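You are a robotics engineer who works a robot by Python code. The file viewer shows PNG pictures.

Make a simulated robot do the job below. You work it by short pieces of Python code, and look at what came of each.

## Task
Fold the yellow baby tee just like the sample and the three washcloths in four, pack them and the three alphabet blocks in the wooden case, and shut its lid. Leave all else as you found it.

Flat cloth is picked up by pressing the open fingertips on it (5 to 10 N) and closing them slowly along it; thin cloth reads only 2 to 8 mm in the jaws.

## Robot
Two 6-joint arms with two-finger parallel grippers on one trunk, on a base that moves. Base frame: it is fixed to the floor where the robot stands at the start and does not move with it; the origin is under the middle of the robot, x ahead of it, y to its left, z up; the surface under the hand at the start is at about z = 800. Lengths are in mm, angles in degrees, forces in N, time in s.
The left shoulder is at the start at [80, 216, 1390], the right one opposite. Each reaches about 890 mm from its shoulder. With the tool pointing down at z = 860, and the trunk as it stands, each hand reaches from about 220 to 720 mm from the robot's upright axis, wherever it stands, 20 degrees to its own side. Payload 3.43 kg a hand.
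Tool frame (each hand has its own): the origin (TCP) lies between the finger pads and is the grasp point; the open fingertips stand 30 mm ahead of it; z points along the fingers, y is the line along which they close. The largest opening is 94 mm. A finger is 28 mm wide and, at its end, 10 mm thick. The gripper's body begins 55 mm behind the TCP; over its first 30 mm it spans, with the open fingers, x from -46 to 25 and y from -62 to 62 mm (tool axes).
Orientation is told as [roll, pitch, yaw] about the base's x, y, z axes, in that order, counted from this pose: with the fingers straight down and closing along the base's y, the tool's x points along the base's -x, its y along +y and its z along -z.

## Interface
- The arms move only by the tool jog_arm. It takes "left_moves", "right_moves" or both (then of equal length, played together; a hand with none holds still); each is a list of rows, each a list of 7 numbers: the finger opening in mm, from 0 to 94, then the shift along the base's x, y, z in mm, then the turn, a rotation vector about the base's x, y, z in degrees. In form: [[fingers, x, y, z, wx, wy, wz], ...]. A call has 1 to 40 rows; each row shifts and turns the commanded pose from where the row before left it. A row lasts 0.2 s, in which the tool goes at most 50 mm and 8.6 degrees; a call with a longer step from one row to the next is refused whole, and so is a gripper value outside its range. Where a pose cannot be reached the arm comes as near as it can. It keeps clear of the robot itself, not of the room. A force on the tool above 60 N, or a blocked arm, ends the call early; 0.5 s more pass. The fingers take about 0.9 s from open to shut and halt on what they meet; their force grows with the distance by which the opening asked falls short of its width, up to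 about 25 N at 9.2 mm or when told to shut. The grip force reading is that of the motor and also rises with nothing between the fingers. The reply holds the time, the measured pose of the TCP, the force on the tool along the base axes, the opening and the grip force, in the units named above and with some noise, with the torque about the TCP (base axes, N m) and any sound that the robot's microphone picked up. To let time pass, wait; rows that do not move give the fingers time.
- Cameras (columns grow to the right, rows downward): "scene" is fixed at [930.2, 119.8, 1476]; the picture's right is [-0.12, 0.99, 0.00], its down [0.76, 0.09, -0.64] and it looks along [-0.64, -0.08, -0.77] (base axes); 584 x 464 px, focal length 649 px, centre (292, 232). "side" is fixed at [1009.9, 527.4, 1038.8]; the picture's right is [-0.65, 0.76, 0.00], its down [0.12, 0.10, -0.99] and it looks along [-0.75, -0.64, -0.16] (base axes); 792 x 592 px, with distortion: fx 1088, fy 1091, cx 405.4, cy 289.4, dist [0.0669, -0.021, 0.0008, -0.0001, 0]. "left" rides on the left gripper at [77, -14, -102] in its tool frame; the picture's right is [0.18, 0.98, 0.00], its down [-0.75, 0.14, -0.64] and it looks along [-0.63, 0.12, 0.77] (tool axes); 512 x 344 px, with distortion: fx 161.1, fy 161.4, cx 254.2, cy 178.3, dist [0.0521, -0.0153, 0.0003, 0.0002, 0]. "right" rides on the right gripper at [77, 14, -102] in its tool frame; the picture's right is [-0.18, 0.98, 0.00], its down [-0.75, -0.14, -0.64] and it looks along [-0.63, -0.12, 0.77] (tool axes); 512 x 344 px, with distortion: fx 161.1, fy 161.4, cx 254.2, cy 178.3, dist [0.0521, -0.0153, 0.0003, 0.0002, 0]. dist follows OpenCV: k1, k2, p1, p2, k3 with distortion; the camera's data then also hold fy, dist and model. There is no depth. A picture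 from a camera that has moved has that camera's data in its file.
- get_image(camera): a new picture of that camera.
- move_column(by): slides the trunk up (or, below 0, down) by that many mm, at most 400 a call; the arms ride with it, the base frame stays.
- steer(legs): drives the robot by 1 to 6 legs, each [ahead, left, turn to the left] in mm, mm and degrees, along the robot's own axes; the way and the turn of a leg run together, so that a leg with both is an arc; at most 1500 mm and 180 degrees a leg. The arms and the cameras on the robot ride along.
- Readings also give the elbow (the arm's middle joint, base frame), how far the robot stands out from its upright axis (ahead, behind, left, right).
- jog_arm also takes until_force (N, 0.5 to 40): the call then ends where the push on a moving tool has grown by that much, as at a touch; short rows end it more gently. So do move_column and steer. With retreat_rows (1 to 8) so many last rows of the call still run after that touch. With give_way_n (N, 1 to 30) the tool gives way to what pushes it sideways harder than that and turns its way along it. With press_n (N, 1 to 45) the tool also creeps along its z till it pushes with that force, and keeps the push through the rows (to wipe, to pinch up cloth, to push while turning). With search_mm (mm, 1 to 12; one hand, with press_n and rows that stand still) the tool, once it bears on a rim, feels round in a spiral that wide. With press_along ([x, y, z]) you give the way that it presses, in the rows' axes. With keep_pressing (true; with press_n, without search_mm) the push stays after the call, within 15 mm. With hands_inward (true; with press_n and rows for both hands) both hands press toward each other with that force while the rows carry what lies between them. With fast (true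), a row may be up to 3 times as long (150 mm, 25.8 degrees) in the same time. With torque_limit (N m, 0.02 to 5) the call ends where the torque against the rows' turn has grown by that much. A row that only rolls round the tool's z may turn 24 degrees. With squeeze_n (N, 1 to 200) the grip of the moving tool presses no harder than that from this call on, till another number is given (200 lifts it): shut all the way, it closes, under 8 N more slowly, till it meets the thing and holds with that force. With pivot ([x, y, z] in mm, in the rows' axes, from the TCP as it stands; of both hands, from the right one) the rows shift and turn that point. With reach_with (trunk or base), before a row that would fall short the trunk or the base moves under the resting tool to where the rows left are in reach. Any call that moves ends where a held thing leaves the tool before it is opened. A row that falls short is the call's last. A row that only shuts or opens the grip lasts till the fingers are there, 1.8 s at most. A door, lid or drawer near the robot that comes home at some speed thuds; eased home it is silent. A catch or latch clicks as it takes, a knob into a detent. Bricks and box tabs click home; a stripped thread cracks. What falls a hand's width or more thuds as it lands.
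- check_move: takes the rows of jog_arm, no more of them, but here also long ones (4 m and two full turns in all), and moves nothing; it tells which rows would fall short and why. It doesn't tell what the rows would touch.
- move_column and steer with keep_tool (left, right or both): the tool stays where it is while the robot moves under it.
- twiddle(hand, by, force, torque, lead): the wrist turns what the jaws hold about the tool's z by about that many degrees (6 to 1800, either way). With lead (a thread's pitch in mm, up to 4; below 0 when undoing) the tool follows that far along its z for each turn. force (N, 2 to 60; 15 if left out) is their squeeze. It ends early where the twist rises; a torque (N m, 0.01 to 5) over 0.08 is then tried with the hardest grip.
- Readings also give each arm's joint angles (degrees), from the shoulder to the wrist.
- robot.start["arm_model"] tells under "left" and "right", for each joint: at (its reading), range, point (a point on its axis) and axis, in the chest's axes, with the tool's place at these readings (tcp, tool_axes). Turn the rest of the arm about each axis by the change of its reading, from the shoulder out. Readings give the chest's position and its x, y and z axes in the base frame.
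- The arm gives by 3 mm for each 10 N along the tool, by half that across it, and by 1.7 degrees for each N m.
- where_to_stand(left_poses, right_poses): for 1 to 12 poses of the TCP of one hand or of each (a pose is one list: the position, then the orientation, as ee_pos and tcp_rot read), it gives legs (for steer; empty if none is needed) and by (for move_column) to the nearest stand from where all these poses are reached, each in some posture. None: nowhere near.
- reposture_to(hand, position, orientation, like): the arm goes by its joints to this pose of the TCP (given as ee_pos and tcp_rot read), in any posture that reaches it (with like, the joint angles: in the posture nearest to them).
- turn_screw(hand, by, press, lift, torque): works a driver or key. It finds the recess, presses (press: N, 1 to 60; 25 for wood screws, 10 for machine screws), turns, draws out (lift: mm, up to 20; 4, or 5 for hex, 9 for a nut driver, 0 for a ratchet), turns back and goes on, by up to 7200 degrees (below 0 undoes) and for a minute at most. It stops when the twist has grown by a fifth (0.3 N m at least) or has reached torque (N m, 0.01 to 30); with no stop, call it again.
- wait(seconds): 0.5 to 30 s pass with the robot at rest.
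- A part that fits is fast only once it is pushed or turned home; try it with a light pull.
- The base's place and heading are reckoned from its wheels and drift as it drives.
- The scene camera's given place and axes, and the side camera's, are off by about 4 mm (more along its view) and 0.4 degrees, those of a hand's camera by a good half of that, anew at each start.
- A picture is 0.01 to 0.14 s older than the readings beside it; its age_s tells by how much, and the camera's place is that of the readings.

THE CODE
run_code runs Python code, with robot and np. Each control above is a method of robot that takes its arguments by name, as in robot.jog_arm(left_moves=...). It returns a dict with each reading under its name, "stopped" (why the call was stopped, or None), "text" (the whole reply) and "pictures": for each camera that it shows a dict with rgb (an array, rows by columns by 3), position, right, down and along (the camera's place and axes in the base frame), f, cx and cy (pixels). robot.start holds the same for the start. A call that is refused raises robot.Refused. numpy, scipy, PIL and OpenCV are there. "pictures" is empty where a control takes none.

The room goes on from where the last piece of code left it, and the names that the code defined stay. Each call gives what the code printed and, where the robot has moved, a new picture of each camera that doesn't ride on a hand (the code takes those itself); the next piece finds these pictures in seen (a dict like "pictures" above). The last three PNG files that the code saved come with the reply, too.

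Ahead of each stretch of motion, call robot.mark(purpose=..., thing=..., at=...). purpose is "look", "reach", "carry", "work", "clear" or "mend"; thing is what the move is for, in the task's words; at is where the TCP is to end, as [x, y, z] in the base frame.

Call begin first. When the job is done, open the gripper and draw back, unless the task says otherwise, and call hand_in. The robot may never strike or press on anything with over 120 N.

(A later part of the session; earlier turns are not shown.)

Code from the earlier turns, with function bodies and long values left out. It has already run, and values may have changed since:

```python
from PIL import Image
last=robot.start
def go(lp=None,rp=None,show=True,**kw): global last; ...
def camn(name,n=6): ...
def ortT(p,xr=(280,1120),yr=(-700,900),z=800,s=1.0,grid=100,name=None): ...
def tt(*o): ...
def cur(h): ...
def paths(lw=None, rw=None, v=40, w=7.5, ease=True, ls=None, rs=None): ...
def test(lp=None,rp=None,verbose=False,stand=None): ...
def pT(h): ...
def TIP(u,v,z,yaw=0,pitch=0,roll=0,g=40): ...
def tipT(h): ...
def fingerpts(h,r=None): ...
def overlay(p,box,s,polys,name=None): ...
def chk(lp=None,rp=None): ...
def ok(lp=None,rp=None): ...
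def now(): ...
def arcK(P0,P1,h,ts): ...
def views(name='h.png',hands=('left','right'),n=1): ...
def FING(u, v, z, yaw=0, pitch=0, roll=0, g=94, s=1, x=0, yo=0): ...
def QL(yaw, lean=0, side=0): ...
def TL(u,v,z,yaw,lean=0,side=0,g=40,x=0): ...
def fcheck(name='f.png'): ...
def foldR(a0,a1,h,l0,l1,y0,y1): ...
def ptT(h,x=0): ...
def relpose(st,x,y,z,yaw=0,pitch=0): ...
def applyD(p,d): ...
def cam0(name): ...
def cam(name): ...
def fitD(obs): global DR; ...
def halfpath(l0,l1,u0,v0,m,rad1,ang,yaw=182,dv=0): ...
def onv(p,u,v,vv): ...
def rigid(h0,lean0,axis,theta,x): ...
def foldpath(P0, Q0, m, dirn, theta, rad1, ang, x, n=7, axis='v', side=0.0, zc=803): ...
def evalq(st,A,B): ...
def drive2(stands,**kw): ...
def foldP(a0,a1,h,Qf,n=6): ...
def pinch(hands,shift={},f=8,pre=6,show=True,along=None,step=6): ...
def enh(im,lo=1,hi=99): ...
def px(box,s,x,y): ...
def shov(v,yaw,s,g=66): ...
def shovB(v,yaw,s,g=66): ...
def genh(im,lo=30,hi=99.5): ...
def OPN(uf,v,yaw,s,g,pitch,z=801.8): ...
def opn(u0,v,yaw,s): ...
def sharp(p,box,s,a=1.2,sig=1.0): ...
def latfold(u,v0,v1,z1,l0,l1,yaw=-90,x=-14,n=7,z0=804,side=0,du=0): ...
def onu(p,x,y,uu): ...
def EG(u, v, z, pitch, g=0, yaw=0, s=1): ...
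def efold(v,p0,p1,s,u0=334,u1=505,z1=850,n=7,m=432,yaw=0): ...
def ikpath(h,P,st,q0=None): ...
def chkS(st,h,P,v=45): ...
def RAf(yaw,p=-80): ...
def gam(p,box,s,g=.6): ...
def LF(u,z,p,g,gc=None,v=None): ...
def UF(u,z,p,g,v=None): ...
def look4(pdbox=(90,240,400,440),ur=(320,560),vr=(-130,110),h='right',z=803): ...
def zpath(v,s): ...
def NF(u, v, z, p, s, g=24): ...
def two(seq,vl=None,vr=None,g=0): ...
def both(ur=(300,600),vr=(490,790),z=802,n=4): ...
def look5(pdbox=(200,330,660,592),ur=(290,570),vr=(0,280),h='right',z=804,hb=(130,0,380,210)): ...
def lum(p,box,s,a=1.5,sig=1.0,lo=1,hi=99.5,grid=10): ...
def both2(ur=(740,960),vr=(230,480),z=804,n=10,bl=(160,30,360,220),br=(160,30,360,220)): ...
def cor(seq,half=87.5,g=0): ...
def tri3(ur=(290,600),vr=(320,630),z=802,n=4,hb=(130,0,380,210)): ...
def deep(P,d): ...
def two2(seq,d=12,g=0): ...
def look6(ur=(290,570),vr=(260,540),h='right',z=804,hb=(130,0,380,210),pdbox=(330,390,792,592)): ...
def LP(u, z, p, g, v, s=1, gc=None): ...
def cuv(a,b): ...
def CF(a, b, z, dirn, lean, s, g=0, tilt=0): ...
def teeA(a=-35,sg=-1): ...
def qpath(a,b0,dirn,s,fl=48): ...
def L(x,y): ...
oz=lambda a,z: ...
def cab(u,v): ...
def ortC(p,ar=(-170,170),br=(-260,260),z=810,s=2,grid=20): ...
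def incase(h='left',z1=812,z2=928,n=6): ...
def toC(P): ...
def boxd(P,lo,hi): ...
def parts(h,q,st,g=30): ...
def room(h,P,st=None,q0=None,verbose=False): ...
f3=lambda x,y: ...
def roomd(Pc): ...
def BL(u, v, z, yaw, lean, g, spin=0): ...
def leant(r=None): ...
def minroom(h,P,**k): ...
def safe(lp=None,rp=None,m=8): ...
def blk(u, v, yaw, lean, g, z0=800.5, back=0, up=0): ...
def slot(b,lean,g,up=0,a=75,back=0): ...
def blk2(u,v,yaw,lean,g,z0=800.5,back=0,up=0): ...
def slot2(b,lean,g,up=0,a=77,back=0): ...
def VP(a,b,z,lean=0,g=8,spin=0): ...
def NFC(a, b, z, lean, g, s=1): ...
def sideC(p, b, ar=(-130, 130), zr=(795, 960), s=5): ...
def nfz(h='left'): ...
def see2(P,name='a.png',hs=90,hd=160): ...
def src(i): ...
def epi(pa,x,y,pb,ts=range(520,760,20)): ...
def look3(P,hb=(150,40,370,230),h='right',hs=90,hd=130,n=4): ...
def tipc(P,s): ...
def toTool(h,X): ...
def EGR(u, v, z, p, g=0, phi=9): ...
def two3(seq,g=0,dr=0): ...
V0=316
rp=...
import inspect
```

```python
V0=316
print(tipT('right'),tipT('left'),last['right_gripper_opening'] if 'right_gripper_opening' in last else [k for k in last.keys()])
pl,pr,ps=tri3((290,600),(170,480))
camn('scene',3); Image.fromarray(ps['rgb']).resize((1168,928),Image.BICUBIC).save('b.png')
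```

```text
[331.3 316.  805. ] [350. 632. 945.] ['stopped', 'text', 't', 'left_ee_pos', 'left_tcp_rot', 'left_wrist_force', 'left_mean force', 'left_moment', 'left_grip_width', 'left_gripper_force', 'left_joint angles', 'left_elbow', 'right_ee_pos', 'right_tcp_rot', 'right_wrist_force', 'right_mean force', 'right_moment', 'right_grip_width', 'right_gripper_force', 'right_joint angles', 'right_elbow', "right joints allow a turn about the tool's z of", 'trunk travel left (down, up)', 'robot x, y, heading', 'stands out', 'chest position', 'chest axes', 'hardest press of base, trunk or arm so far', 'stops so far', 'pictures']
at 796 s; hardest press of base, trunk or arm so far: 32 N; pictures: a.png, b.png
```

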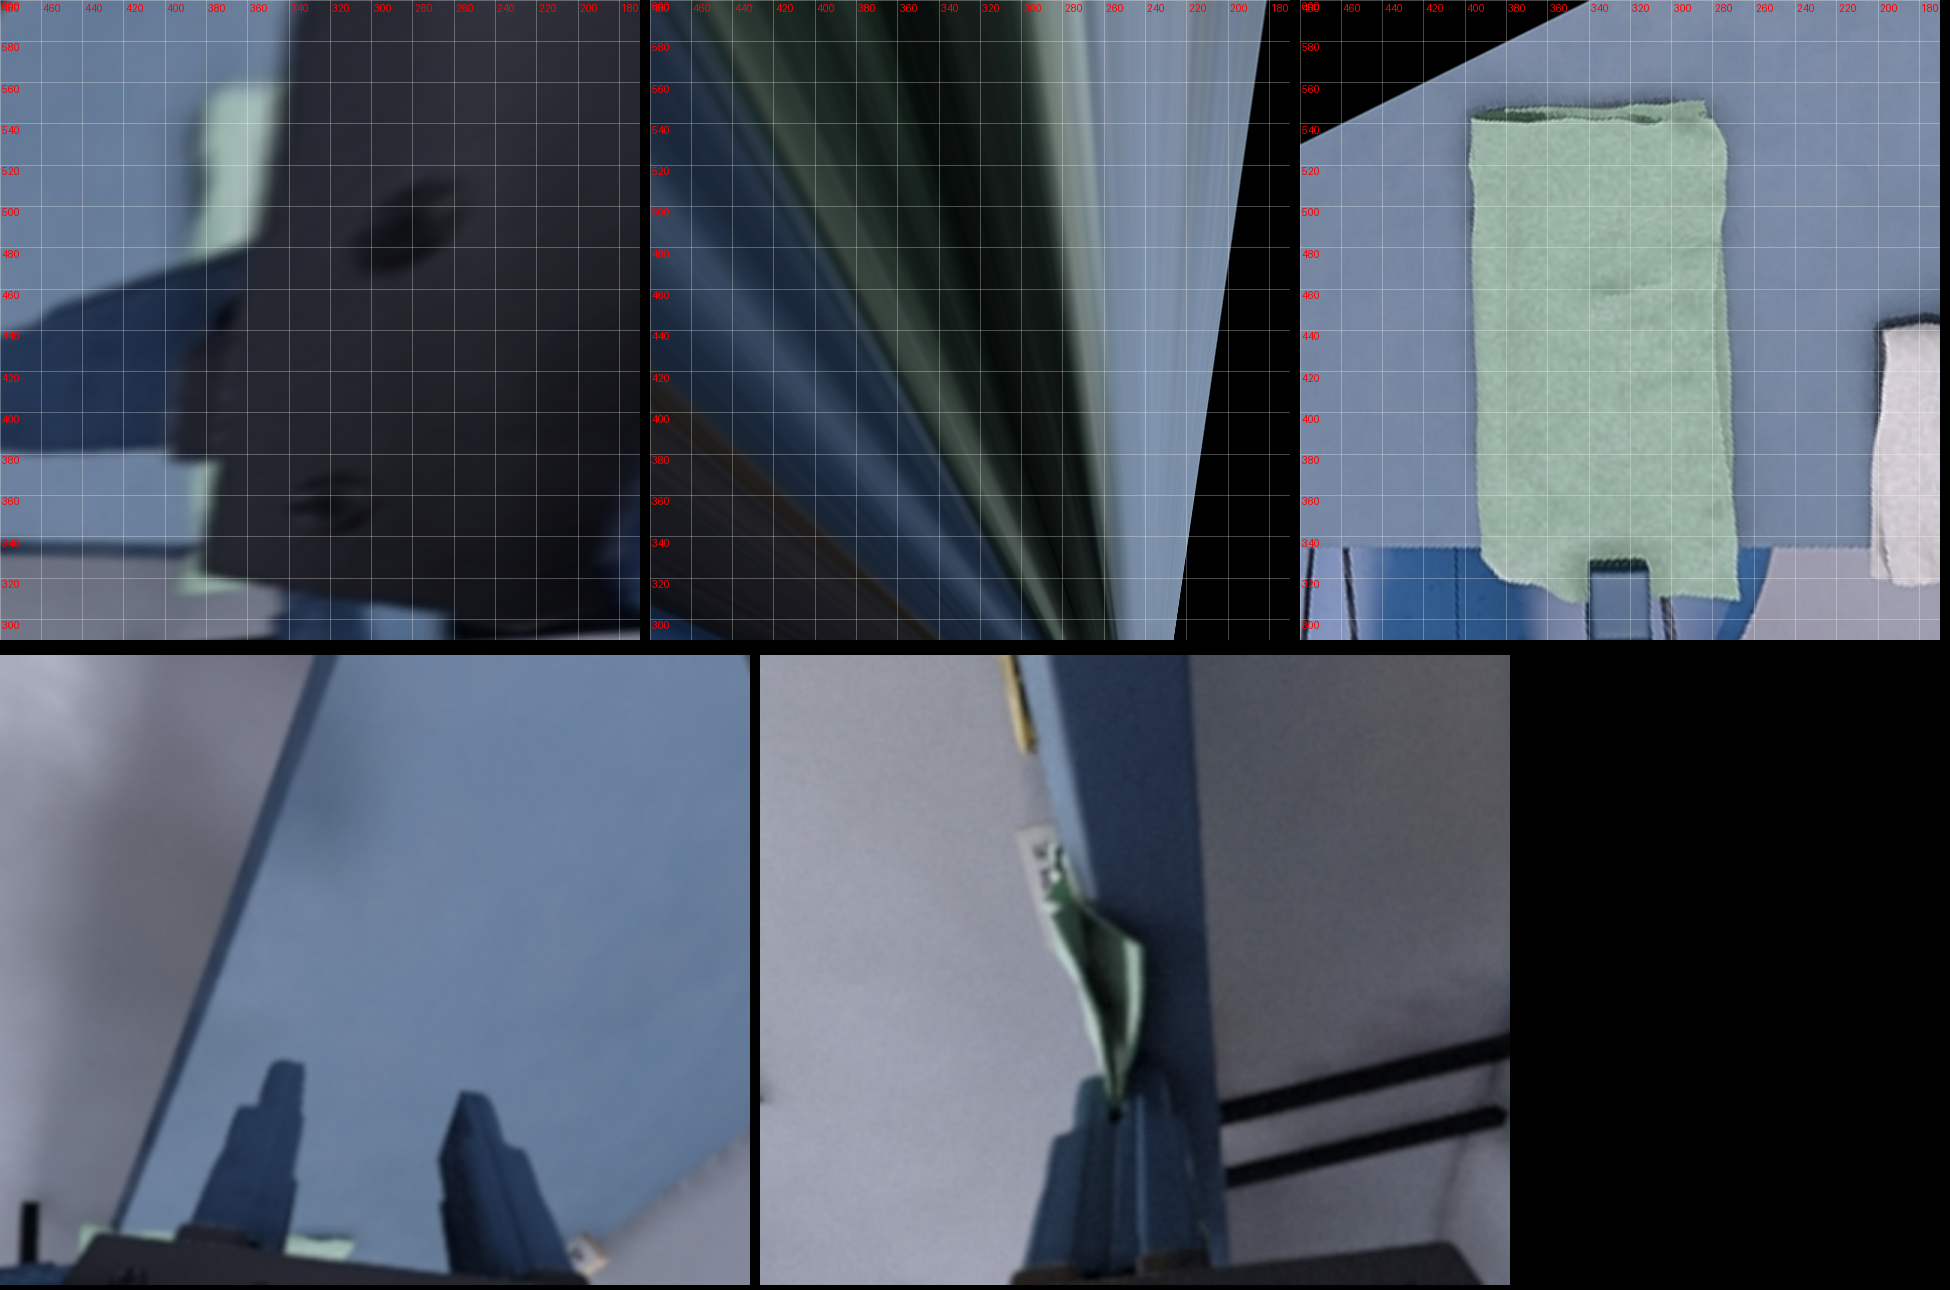

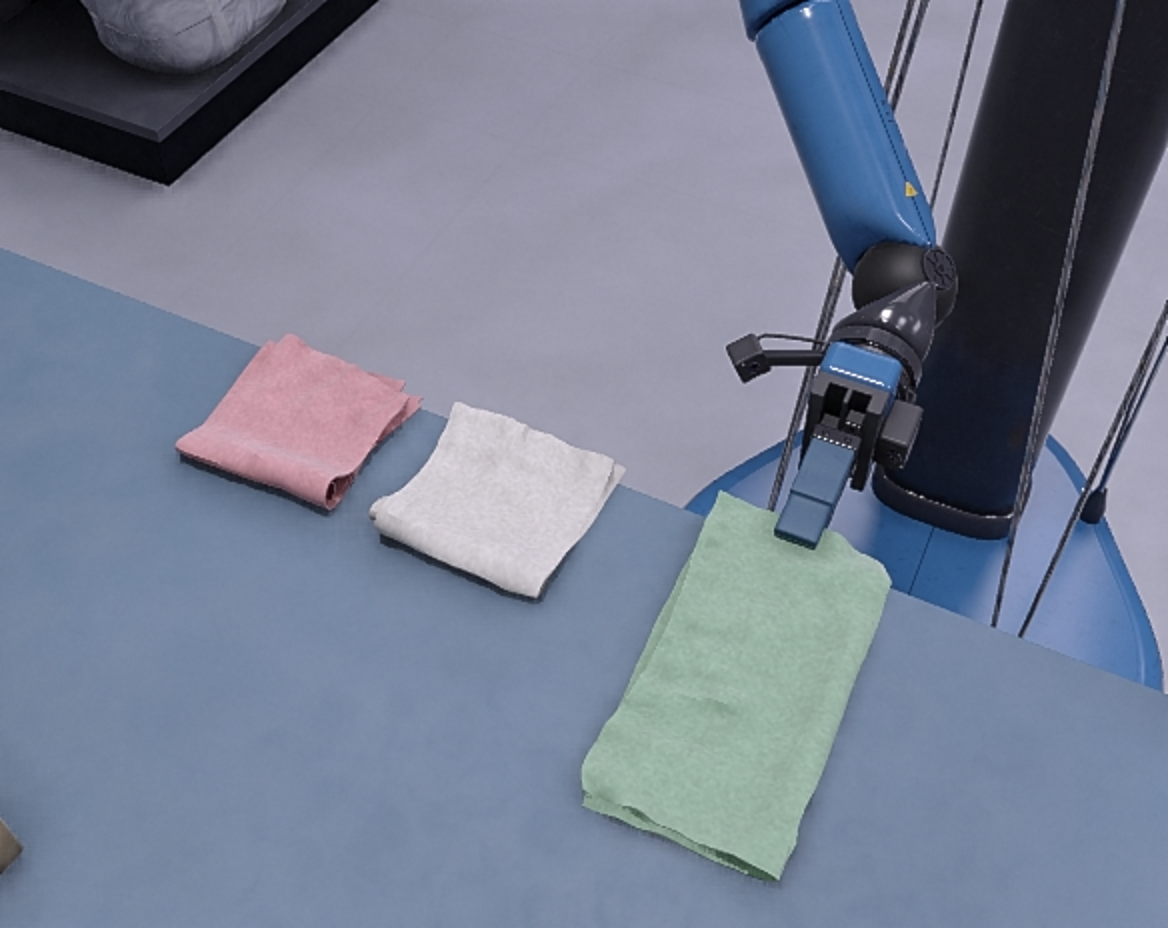

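```python
RA=[EG(u,V0,z,p,0,0,1) for u,z,p in[(334,832,-74),(336,900,-50),(320,980,-34),(297,1034,-32)]]
_,rp=paths(None,RA,v=32)
RB=[EG(u,V0,z,p,0,0,1) for u,z,p in[(292,975,-24),(297,900,-10),(312,864,-3),(345,846,4),(430,846,10),(485,856,8),(540,870,4)]]
_,rp2=paths(None,RB,v=26,rs=RA[-1])
print(ok(None,rp2))
if ok(None,rp):
    robot.mark(purpose='work',thing='green washcloth',at=rp[-1][0].tolist())
    go(None,rp); views('h.png',hands=('right',),n=3)
```

```text
rows 17 ik err 0.0 gap 207 []
True
rows 10 ik err 0.0 gap 207 []
t 798.1 stopped None base [23.8, 400.2, -19.7] chest [23.5, 399.6, 1397.7]
  left [528.9, 482.0, 971.7] [23.6, -8.3, -91.4] F [0.7, 0.6, 0.8] w 47.1 gf 0.1 q [6.2, -7.5, 0.0, 127.0, 2.7, -94.7, -75.6]
  right [368.6, 204.7, 1055.4] [-32.1, 0.0, 70.5] F [-0.5, 1.2, 0.9] w 2.7 gf 15.5 q [-36.1, -6.4, 0.0, 140.8, -19.1, -106.6, -63.9]
at 799 s; hardest press of base, trunk or arm so far: 32 N; pictures: scene, side, h.png
```

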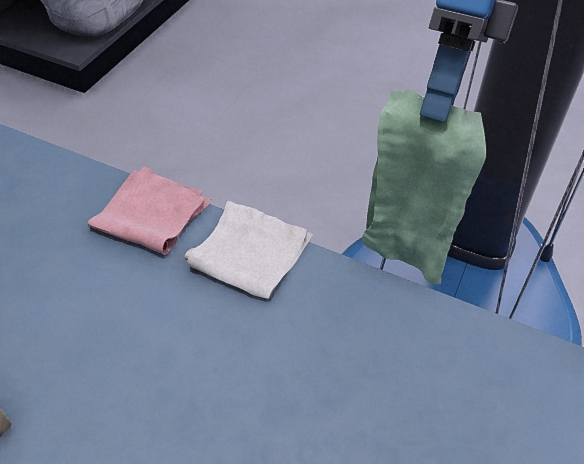

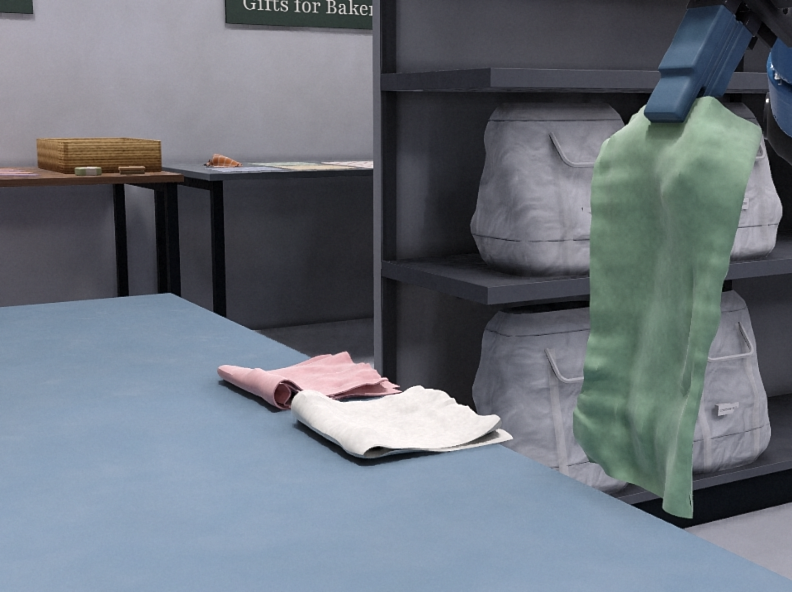

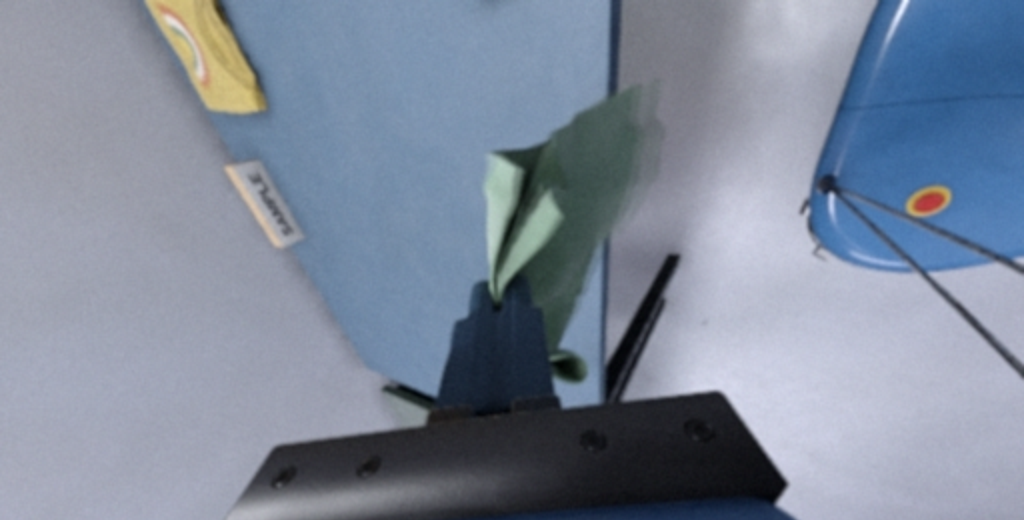

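```python
pd=camn('side',1); ps=camn('scene',1); pr=camn('right',2)
im=Image.new('RGB',(1900,1000)); im.paste(sharp(pd,(540,60,792,560),2,.5),(0,0)); im.paste(sharp(ps,(330,60,530,310),3,.5),(520,0)); im.paste(gam(pr,(150,0,400,230),3,.9),(1130,0)); im.save('a.png')
```

```text
at 799 s; hardest press of base, trunk or arm so far: 32 N; pictures: a.png
```

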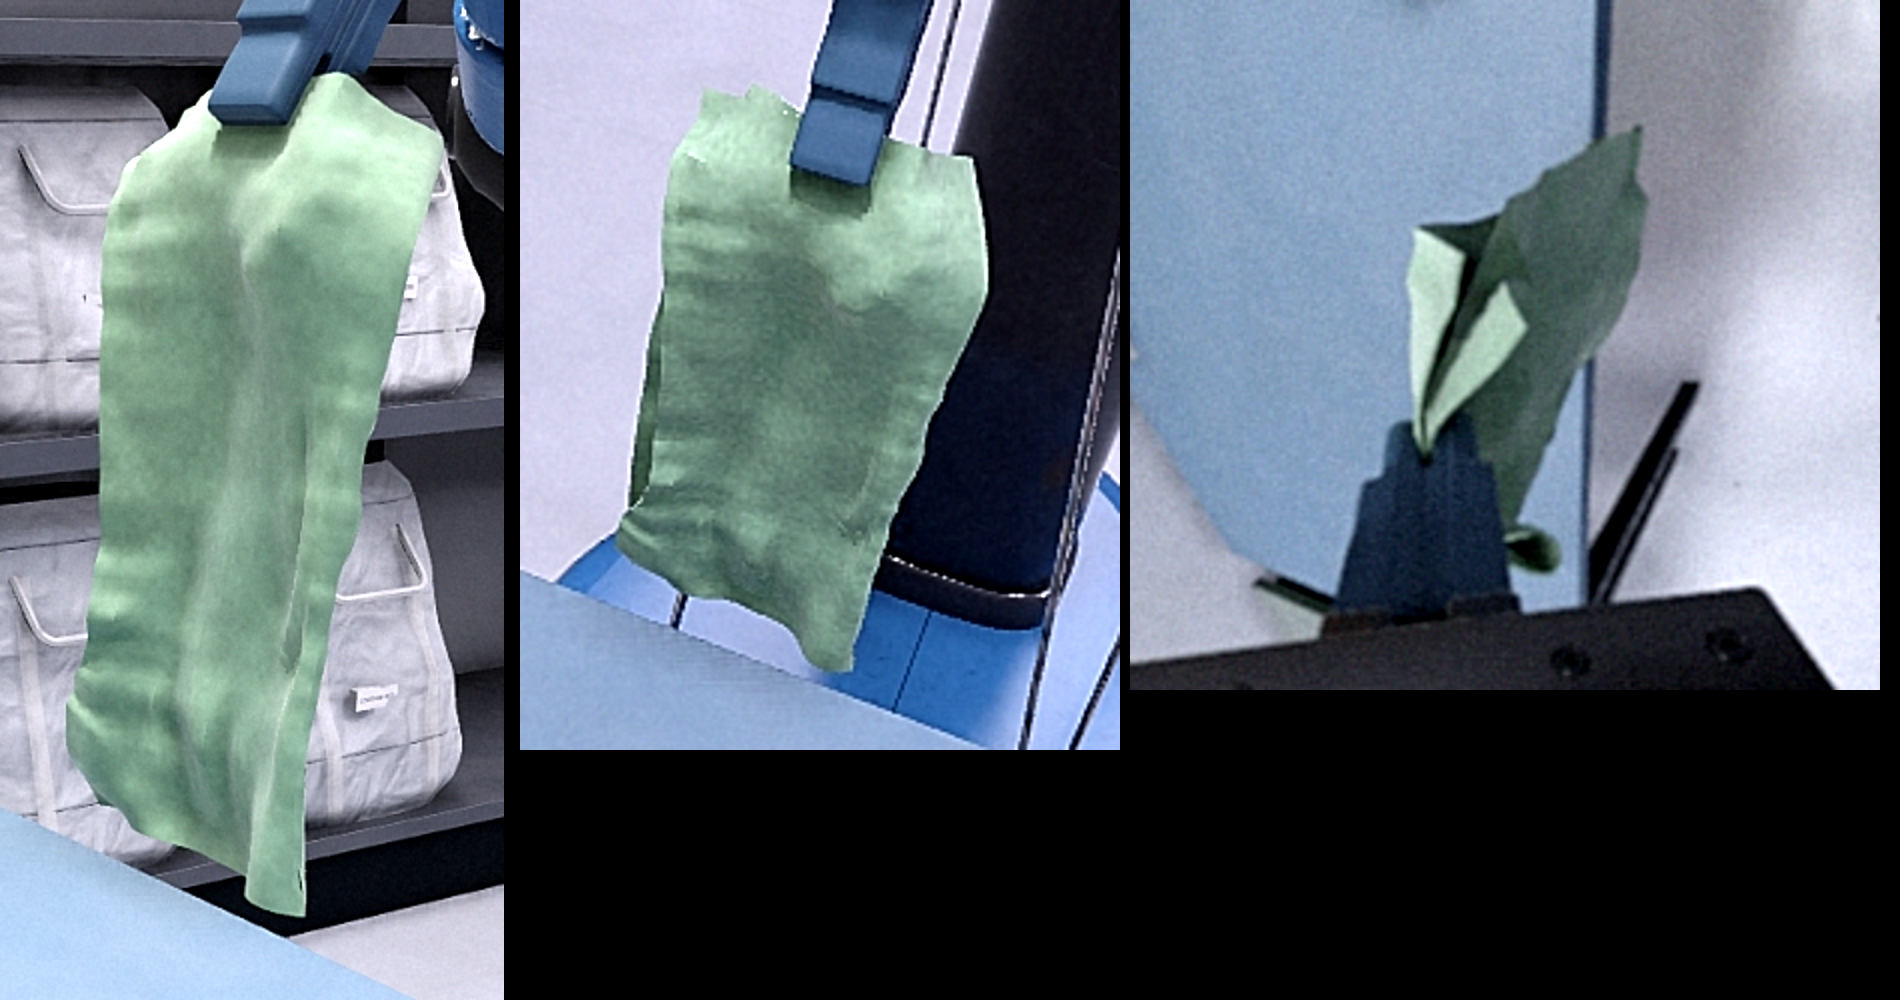

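```python
print(tt((pd,540+290/2,60+912/2),(ps,330+(842-520)/3,60+668/3)))
print(tt((pd,540+72/2,60+745/2),(ps,330+(620-520)/3,60+548/3)))
print(tt((pd,540+290/2,60+912/2),(pr,150+(1540-1130)/3,550/3)))
```

```text
(array([322., 380., 801.]), [0.3, 0.3])
(array([322., 276., 825.]), [0.7, 0.7])
(array([376., 490., 856.]), [41.1, 41.1])
at 799 s; hardest press of base, trunk or arm so far: 32 N; pictures: none, as the robot has not moved
```

```python
RB=[EG(u,V0,z,p,0,0,1) for u,z,p in[(290,980,-24),(296,900,-10),(312,864,-3),(345,846,4),(430,846,10),(485,856,8),(538,870,4)]]
_,rp=paths(None,RB,v=26)
if ok(None,rp):
    robot.mark(purpose='work',thing='green washcloth',at=rp[-1][0].tolist())
    go(None,rp); pd,ps,pr=look6((290,570),(190,470),pdbox=(250,370,712,592))
```

```text
rows 17 ik err 0.0 gap 207 []
t 803.2 stopped None base [23.9, 400.2, -19.7] chest [23.4, 399.6, 1397.7]
  left [528.8, 482.0, 971.7] [23.6, -8.3, -91.4] F [0.6, 0.6, 0.8] w 47.1 gf 0.0 q [6.2, -7.5, 0.0, 127.0, 2.7, -94.7, -75.6]
  right [613.5, 118.2, 895.9] [4.0, -0.1, 71.0] F [-1.8, -0.3, 0.1] w 2.7 gf 14.8 q [-14.1, 47.9, 0.0, 34.0, 1.0, -85.8, -76.5]
at 803 s; hardest press of base, trunk or arm so far: 32 N; pictures: scene, side, a.png
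```

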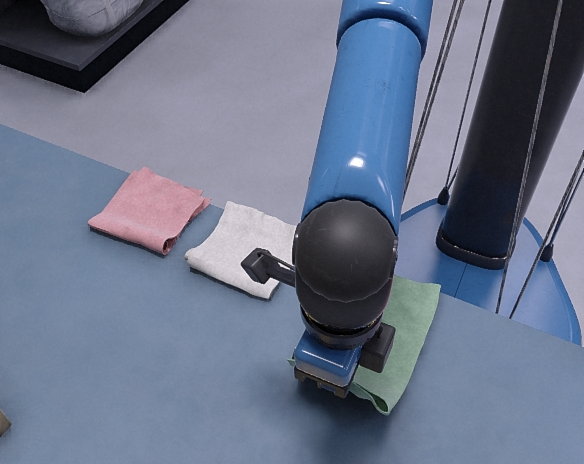

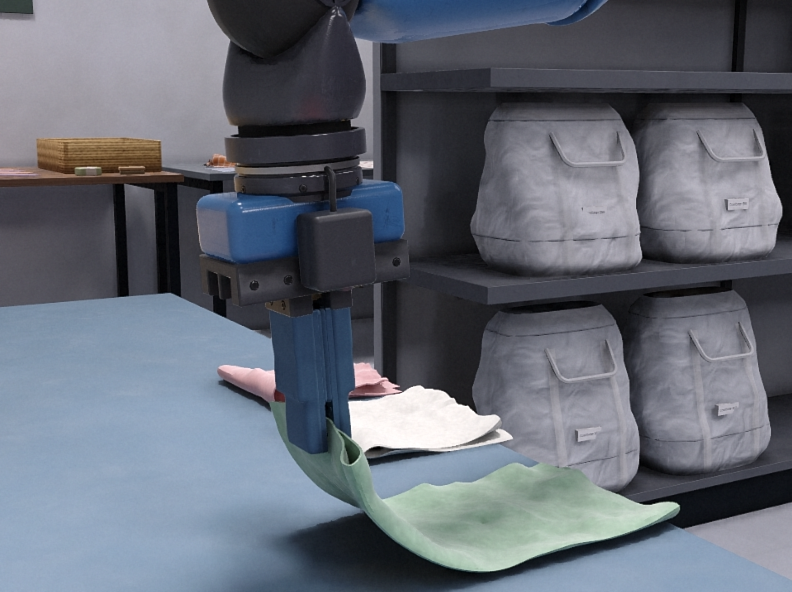

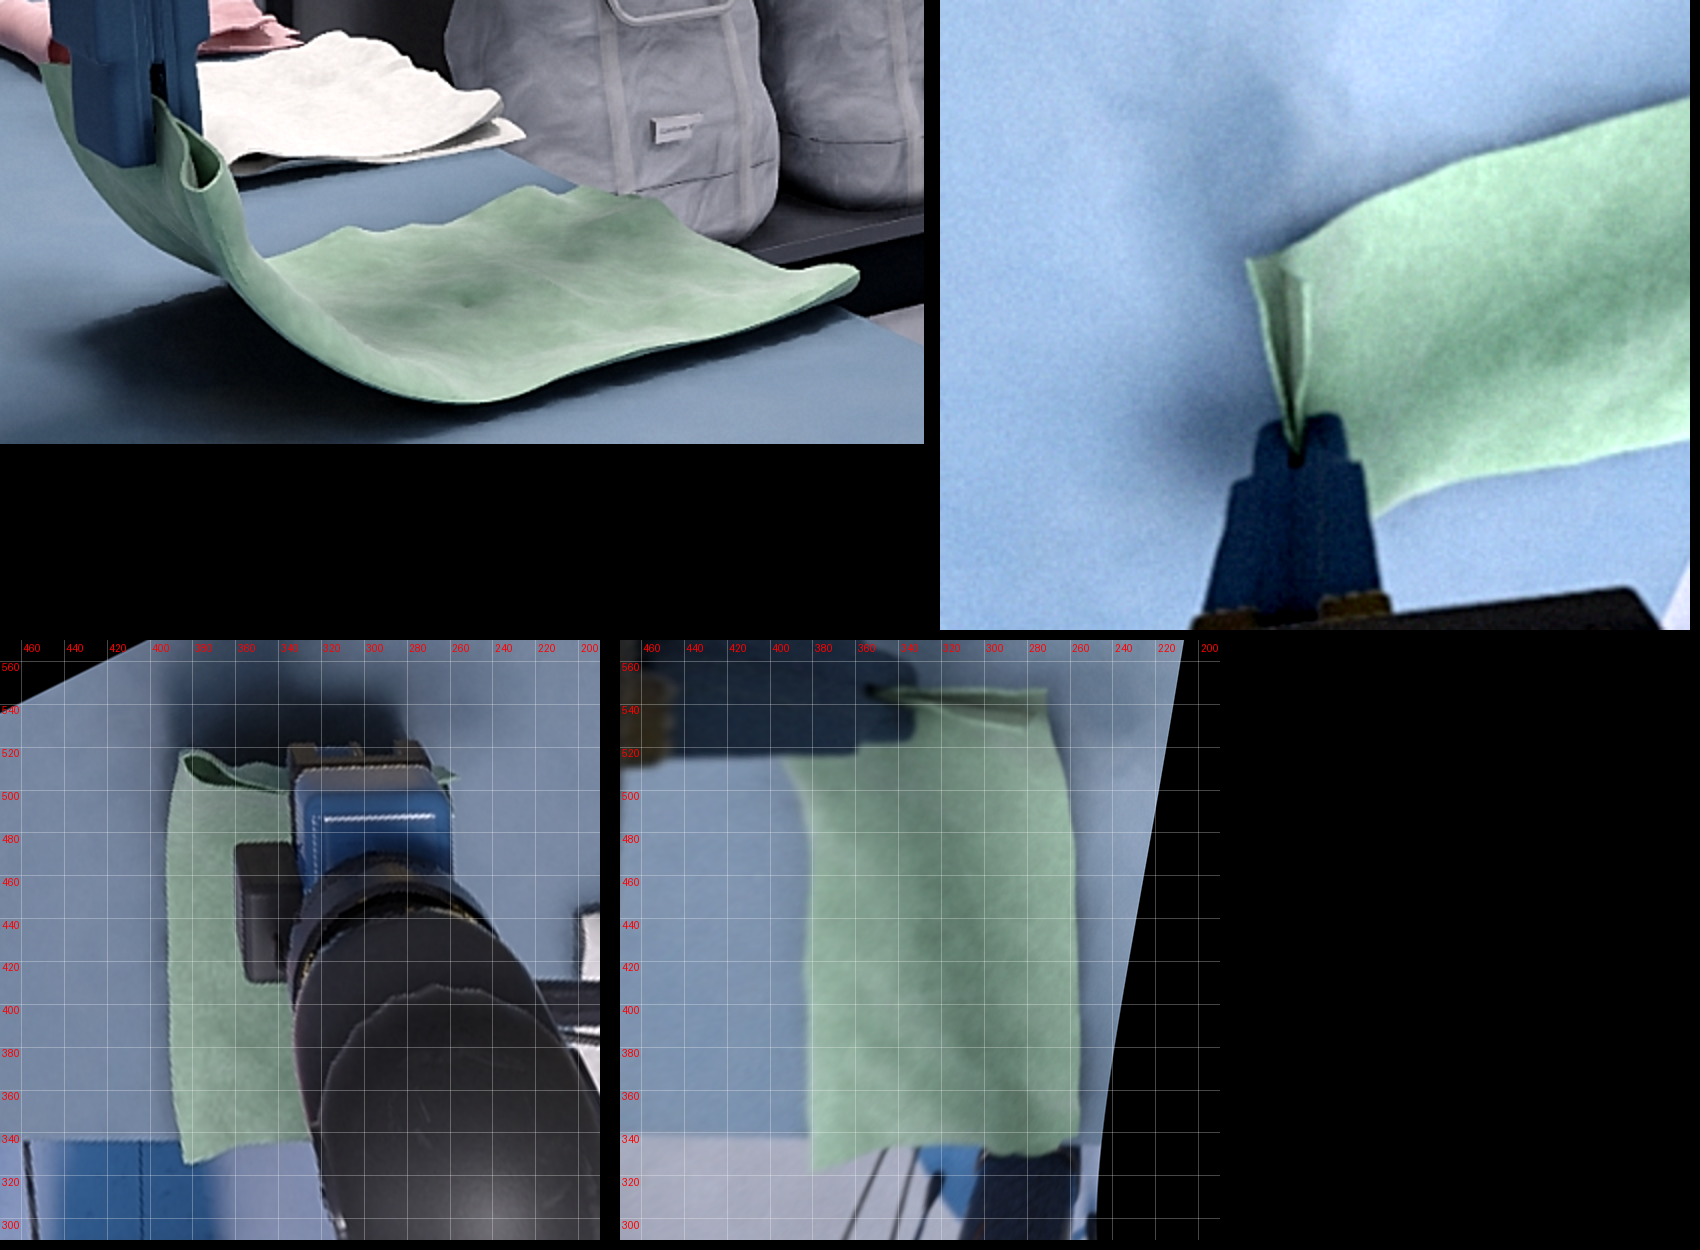

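```python
V1=318
RA=[EG(u,v,z,p,0,0,1) for u,v,z,p in[(502,V0,889,3),(459,V0+1,899,0),(418,V1,886,-3),(391,V1,859,-12),(375,V1,837,-26)]]
_,rp=paths(None,RA,v=24)
if ok(None,rp):
    robot.mark(purpose='work',thing='green washcloth',at=EG(356,V1,821,-55,0,0,1)[0].tolist())
    go(None,rp,show=False); pd,ps,pr=look6((290,570),(190,470),pdbox=(330,370,792,592))
```

```text
rows 11 ik err 0.0 gap 205 []
at 806 s; hardest press of base, trunk or arm so far: 32 N; pictures: scene, side, a.png
```

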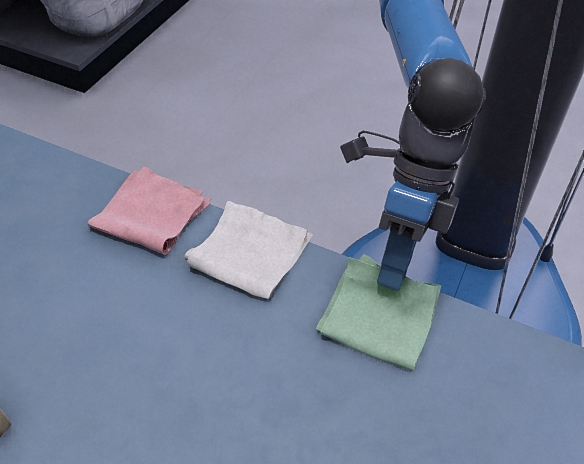

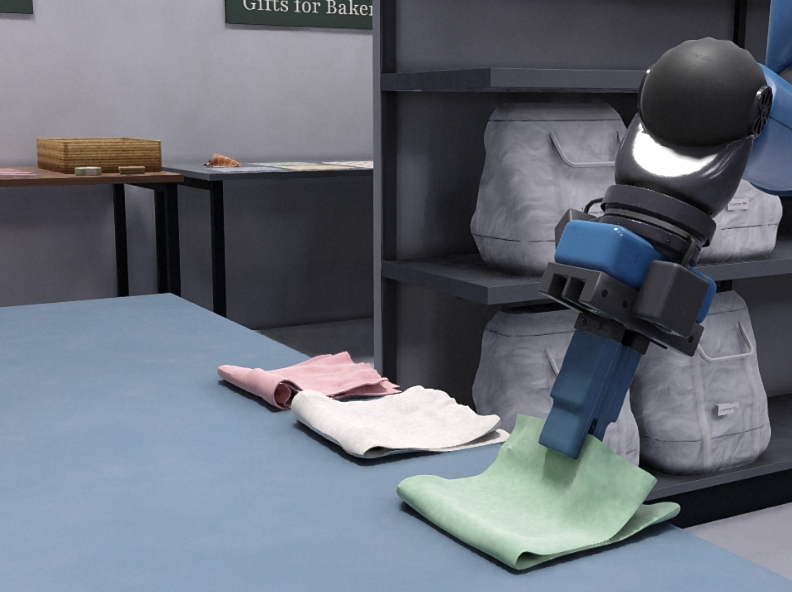

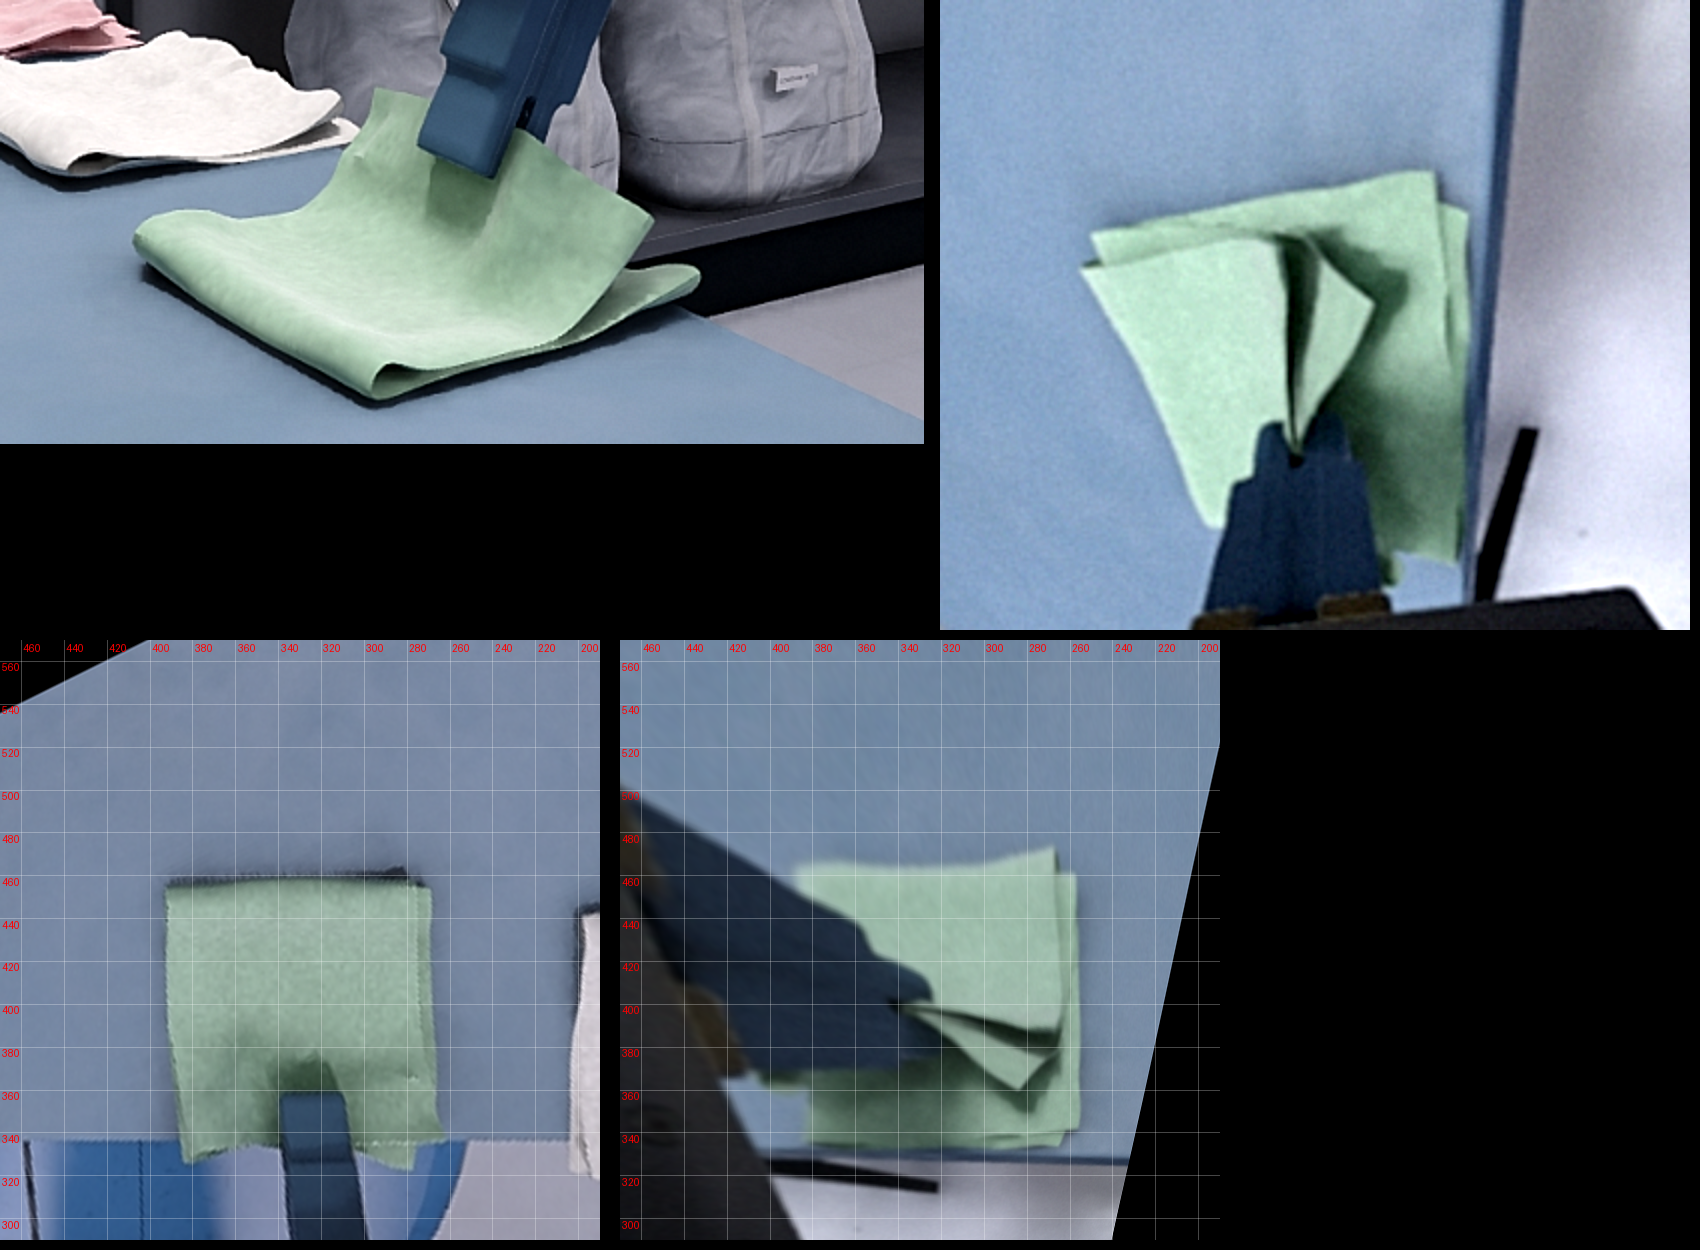

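```python
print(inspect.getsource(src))
i=216; idx=[]
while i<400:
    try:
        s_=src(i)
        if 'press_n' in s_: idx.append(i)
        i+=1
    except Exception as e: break
print(i,idx)
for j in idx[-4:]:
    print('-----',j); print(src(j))
```

```text
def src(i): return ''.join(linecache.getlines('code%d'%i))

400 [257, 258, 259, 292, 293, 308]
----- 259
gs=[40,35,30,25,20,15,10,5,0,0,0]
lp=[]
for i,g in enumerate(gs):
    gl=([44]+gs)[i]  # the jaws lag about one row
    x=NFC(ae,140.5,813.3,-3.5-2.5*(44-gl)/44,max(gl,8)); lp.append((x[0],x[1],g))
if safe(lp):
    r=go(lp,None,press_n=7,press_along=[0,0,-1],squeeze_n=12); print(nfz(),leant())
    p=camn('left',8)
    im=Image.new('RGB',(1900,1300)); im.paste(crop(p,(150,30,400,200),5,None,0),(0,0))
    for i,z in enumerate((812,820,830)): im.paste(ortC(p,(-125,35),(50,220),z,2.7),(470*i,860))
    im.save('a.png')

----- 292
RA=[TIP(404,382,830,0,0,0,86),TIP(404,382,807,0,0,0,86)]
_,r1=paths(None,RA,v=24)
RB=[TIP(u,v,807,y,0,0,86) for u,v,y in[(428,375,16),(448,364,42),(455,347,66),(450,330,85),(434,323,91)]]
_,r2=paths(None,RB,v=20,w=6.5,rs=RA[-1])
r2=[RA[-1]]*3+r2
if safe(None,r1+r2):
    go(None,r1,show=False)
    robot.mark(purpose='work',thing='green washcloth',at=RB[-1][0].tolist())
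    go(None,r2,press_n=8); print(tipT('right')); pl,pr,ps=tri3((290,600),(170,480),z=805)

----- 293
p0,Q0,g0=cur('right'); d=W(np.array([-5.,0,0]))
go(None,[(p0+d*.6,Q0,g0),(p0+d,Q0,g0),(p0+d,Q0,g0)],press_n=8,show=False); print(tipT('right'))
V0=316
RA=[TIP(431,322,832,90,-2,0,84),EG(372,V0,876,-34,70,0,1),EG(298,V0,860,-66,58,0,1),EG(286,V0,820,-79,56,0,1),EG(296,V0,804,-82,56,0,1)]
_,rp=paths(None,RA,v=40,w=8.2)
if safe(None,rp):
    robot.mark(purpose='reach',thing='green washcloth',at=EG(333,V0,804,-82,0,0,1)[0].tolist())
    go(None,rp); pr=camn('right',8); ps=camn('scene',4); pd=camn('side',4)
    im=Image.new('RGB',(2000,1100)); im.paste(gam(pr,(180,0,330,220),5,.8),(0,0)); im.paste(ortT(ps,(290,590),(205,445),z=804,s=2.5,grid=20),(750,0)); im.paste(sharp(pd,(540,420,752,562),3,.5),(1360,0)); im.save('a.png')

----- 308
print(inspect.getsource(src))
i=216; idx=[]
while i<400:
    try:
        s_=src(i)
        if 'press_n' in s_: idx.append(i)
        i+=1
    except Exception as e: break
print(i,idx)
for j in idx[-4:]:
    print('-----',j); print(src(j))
at 806 s; hardest press of base, trunk or arm so far: 32 N; pictures: none, as the robot has not moved
```

```python
rp=[EG(u,V1,z,p,g,0,1) for u,z,p,g in[(369,831,-33,0),(364,827,-41,0),(360,824,-49,0),(357,823,-56,0),(356,824.5,-58,18),(350,826,-60,22),(337,828,-61,24),(324,834,-60,30)]]
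_,r2=paths(None,[EG(318,V1,856,-48,44,0,1),EG(345,V1,880,-24,64,14,1),TIP(386,V1+1,872,132,-3,0,78)],v=30,w=8.2,rs=rp[-1])
if safe(None,rp+r2):
    go(None,rp[:4],show=False)
    robot.mark(purpose='clear',thing='green washcloth',at=r2[-1][0].tolist())
    go(None,rp[4:]+r2,show=False); pd,ps,pr=look6((290,570),(190,470),pdbox=(330,370,792,592))
```

```text
rows 19 ik err 0.0 gap 206 []
right room 0 (0, 100, 'wrist', 'table') maxerr 0
at 811 s; hardest press of base, trunk or arm so far: 32 N; pictures: scene, side, a.png
```

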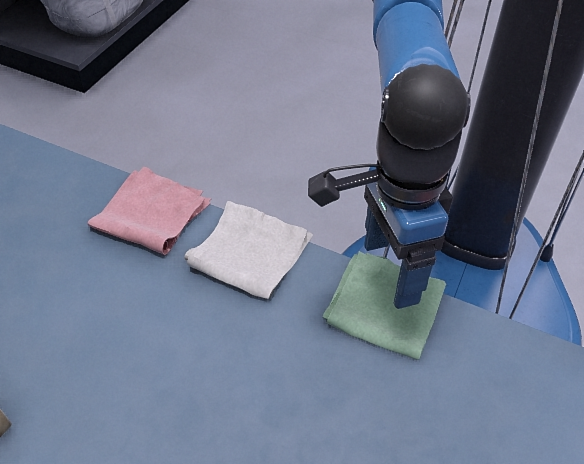

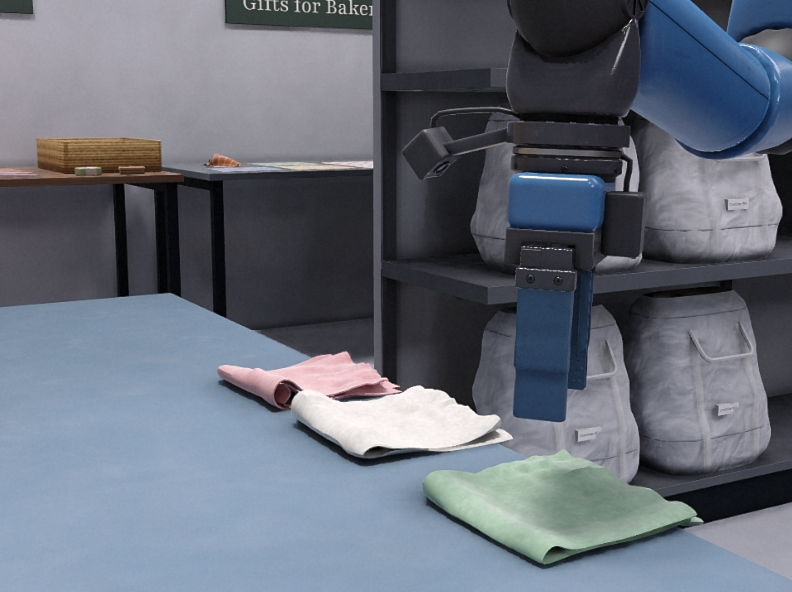

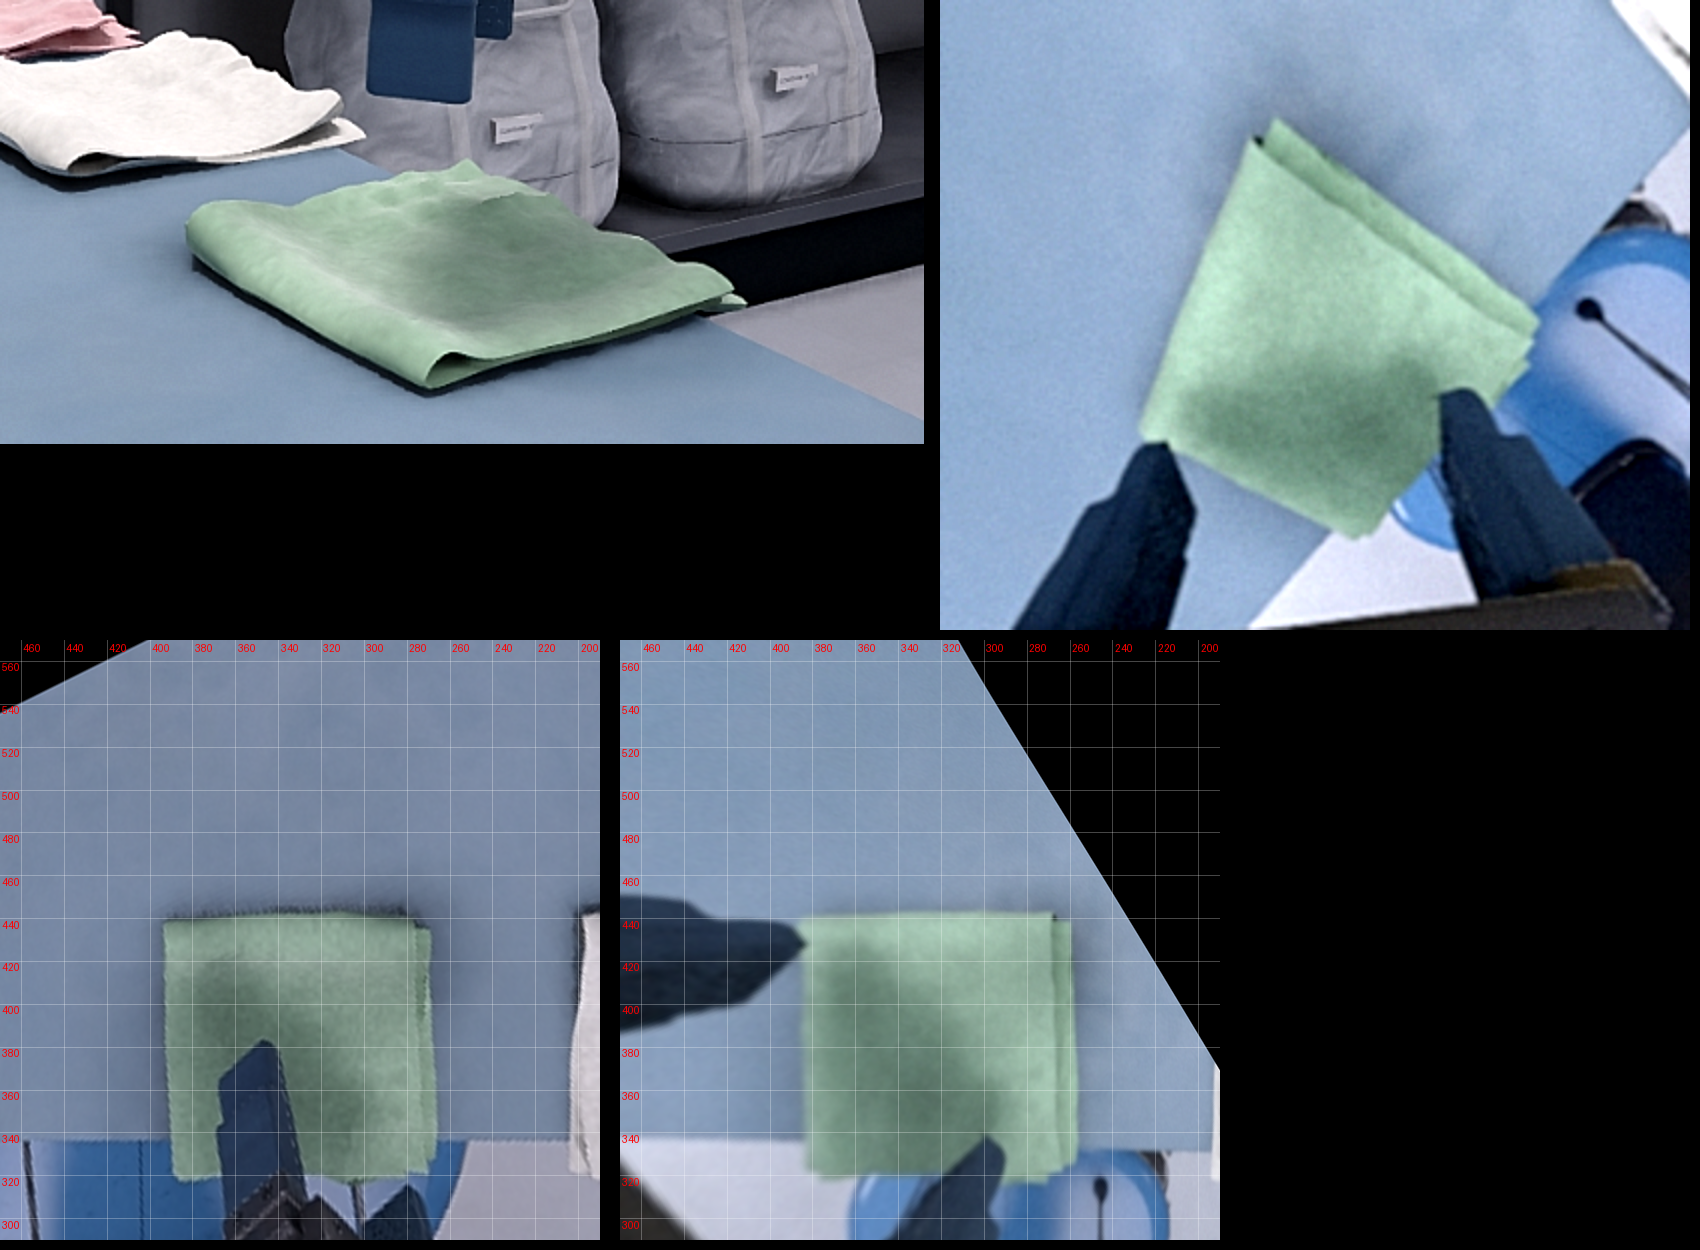

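```python
RA=[TIP(376,323,836,147,0,0,78),TIP(374,324,810,150,0,0,78)]
_,r1=paths(None,RA,v=24)
RB=[TIP(u,v,808,y,0,0,78) for u,v,y in[(404,324,146),(428,324,128),(438,323,100),(438,321,60)]]
_,r2=paths(None,RB,v=18,w=7.5,rs=TIP(374,324,808,150,0,0,78))
r2=[TIP(374,324,808,150,0,0,78)]*3+r2
RC=[TIP(u,v,808,y,0,0,78) for u,v,y in[(436,320,20),(426,319,-12),(402,318,-28),(374,318,-30)]]
_,r3=paths(None,RC,v=18,w=7.5,rs=RB[-1])
print(len(r1),len(r2),len(r3))
if safe(None,r1+r2) and test(None,r1+r2+r3):
    robot.mark(purpose='reach',thing='green washcloth',at=RA[-1][0].tolist())
    go(None,r1,show=False)
    robot.mark(purpose='work',thing='green washcloth',at=RC[-1][0].tolist())
    go(None,r2,press_n=8); print(tipT('right')); pd,ps,pr=look6((290,570),(190,470),pdbox=(330,370,792,592))
```

```text
5 18 15
rows 23 ik err 0.0 gap 210 []
right room 5 (0, 92, 'body', 'table') maxerr 0
rows 38 ik err 0.0 gap 200 []
t 815.9 stopped None base [23.8, 400.2, -19.7] chest [22.8, 399.9, 1397.7]
  left [528.5, 482.3, 972.0] [23.7, -8.3, -91.4] F [0.7, 0.4, 1.0] w 47.1 gf 0.2 q [6.2, -7.5, 0.0, 127.0, 2.7, -94.7, -75.6]
  right [519.2, 157.2, 833.6] [0.4, 0.1, 41.2] F [-1.2, -0.9, 7.4] w 78.0 gf 0.2 q [-17.9, 23.2, 0.0, 66.1, 0.2, -89.7, -42.7]
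[436.7 321.6 803.6]
at 816 s; hardest press of base, trunk or arm so far: 32 N; pictures: scene, side, a.png
```

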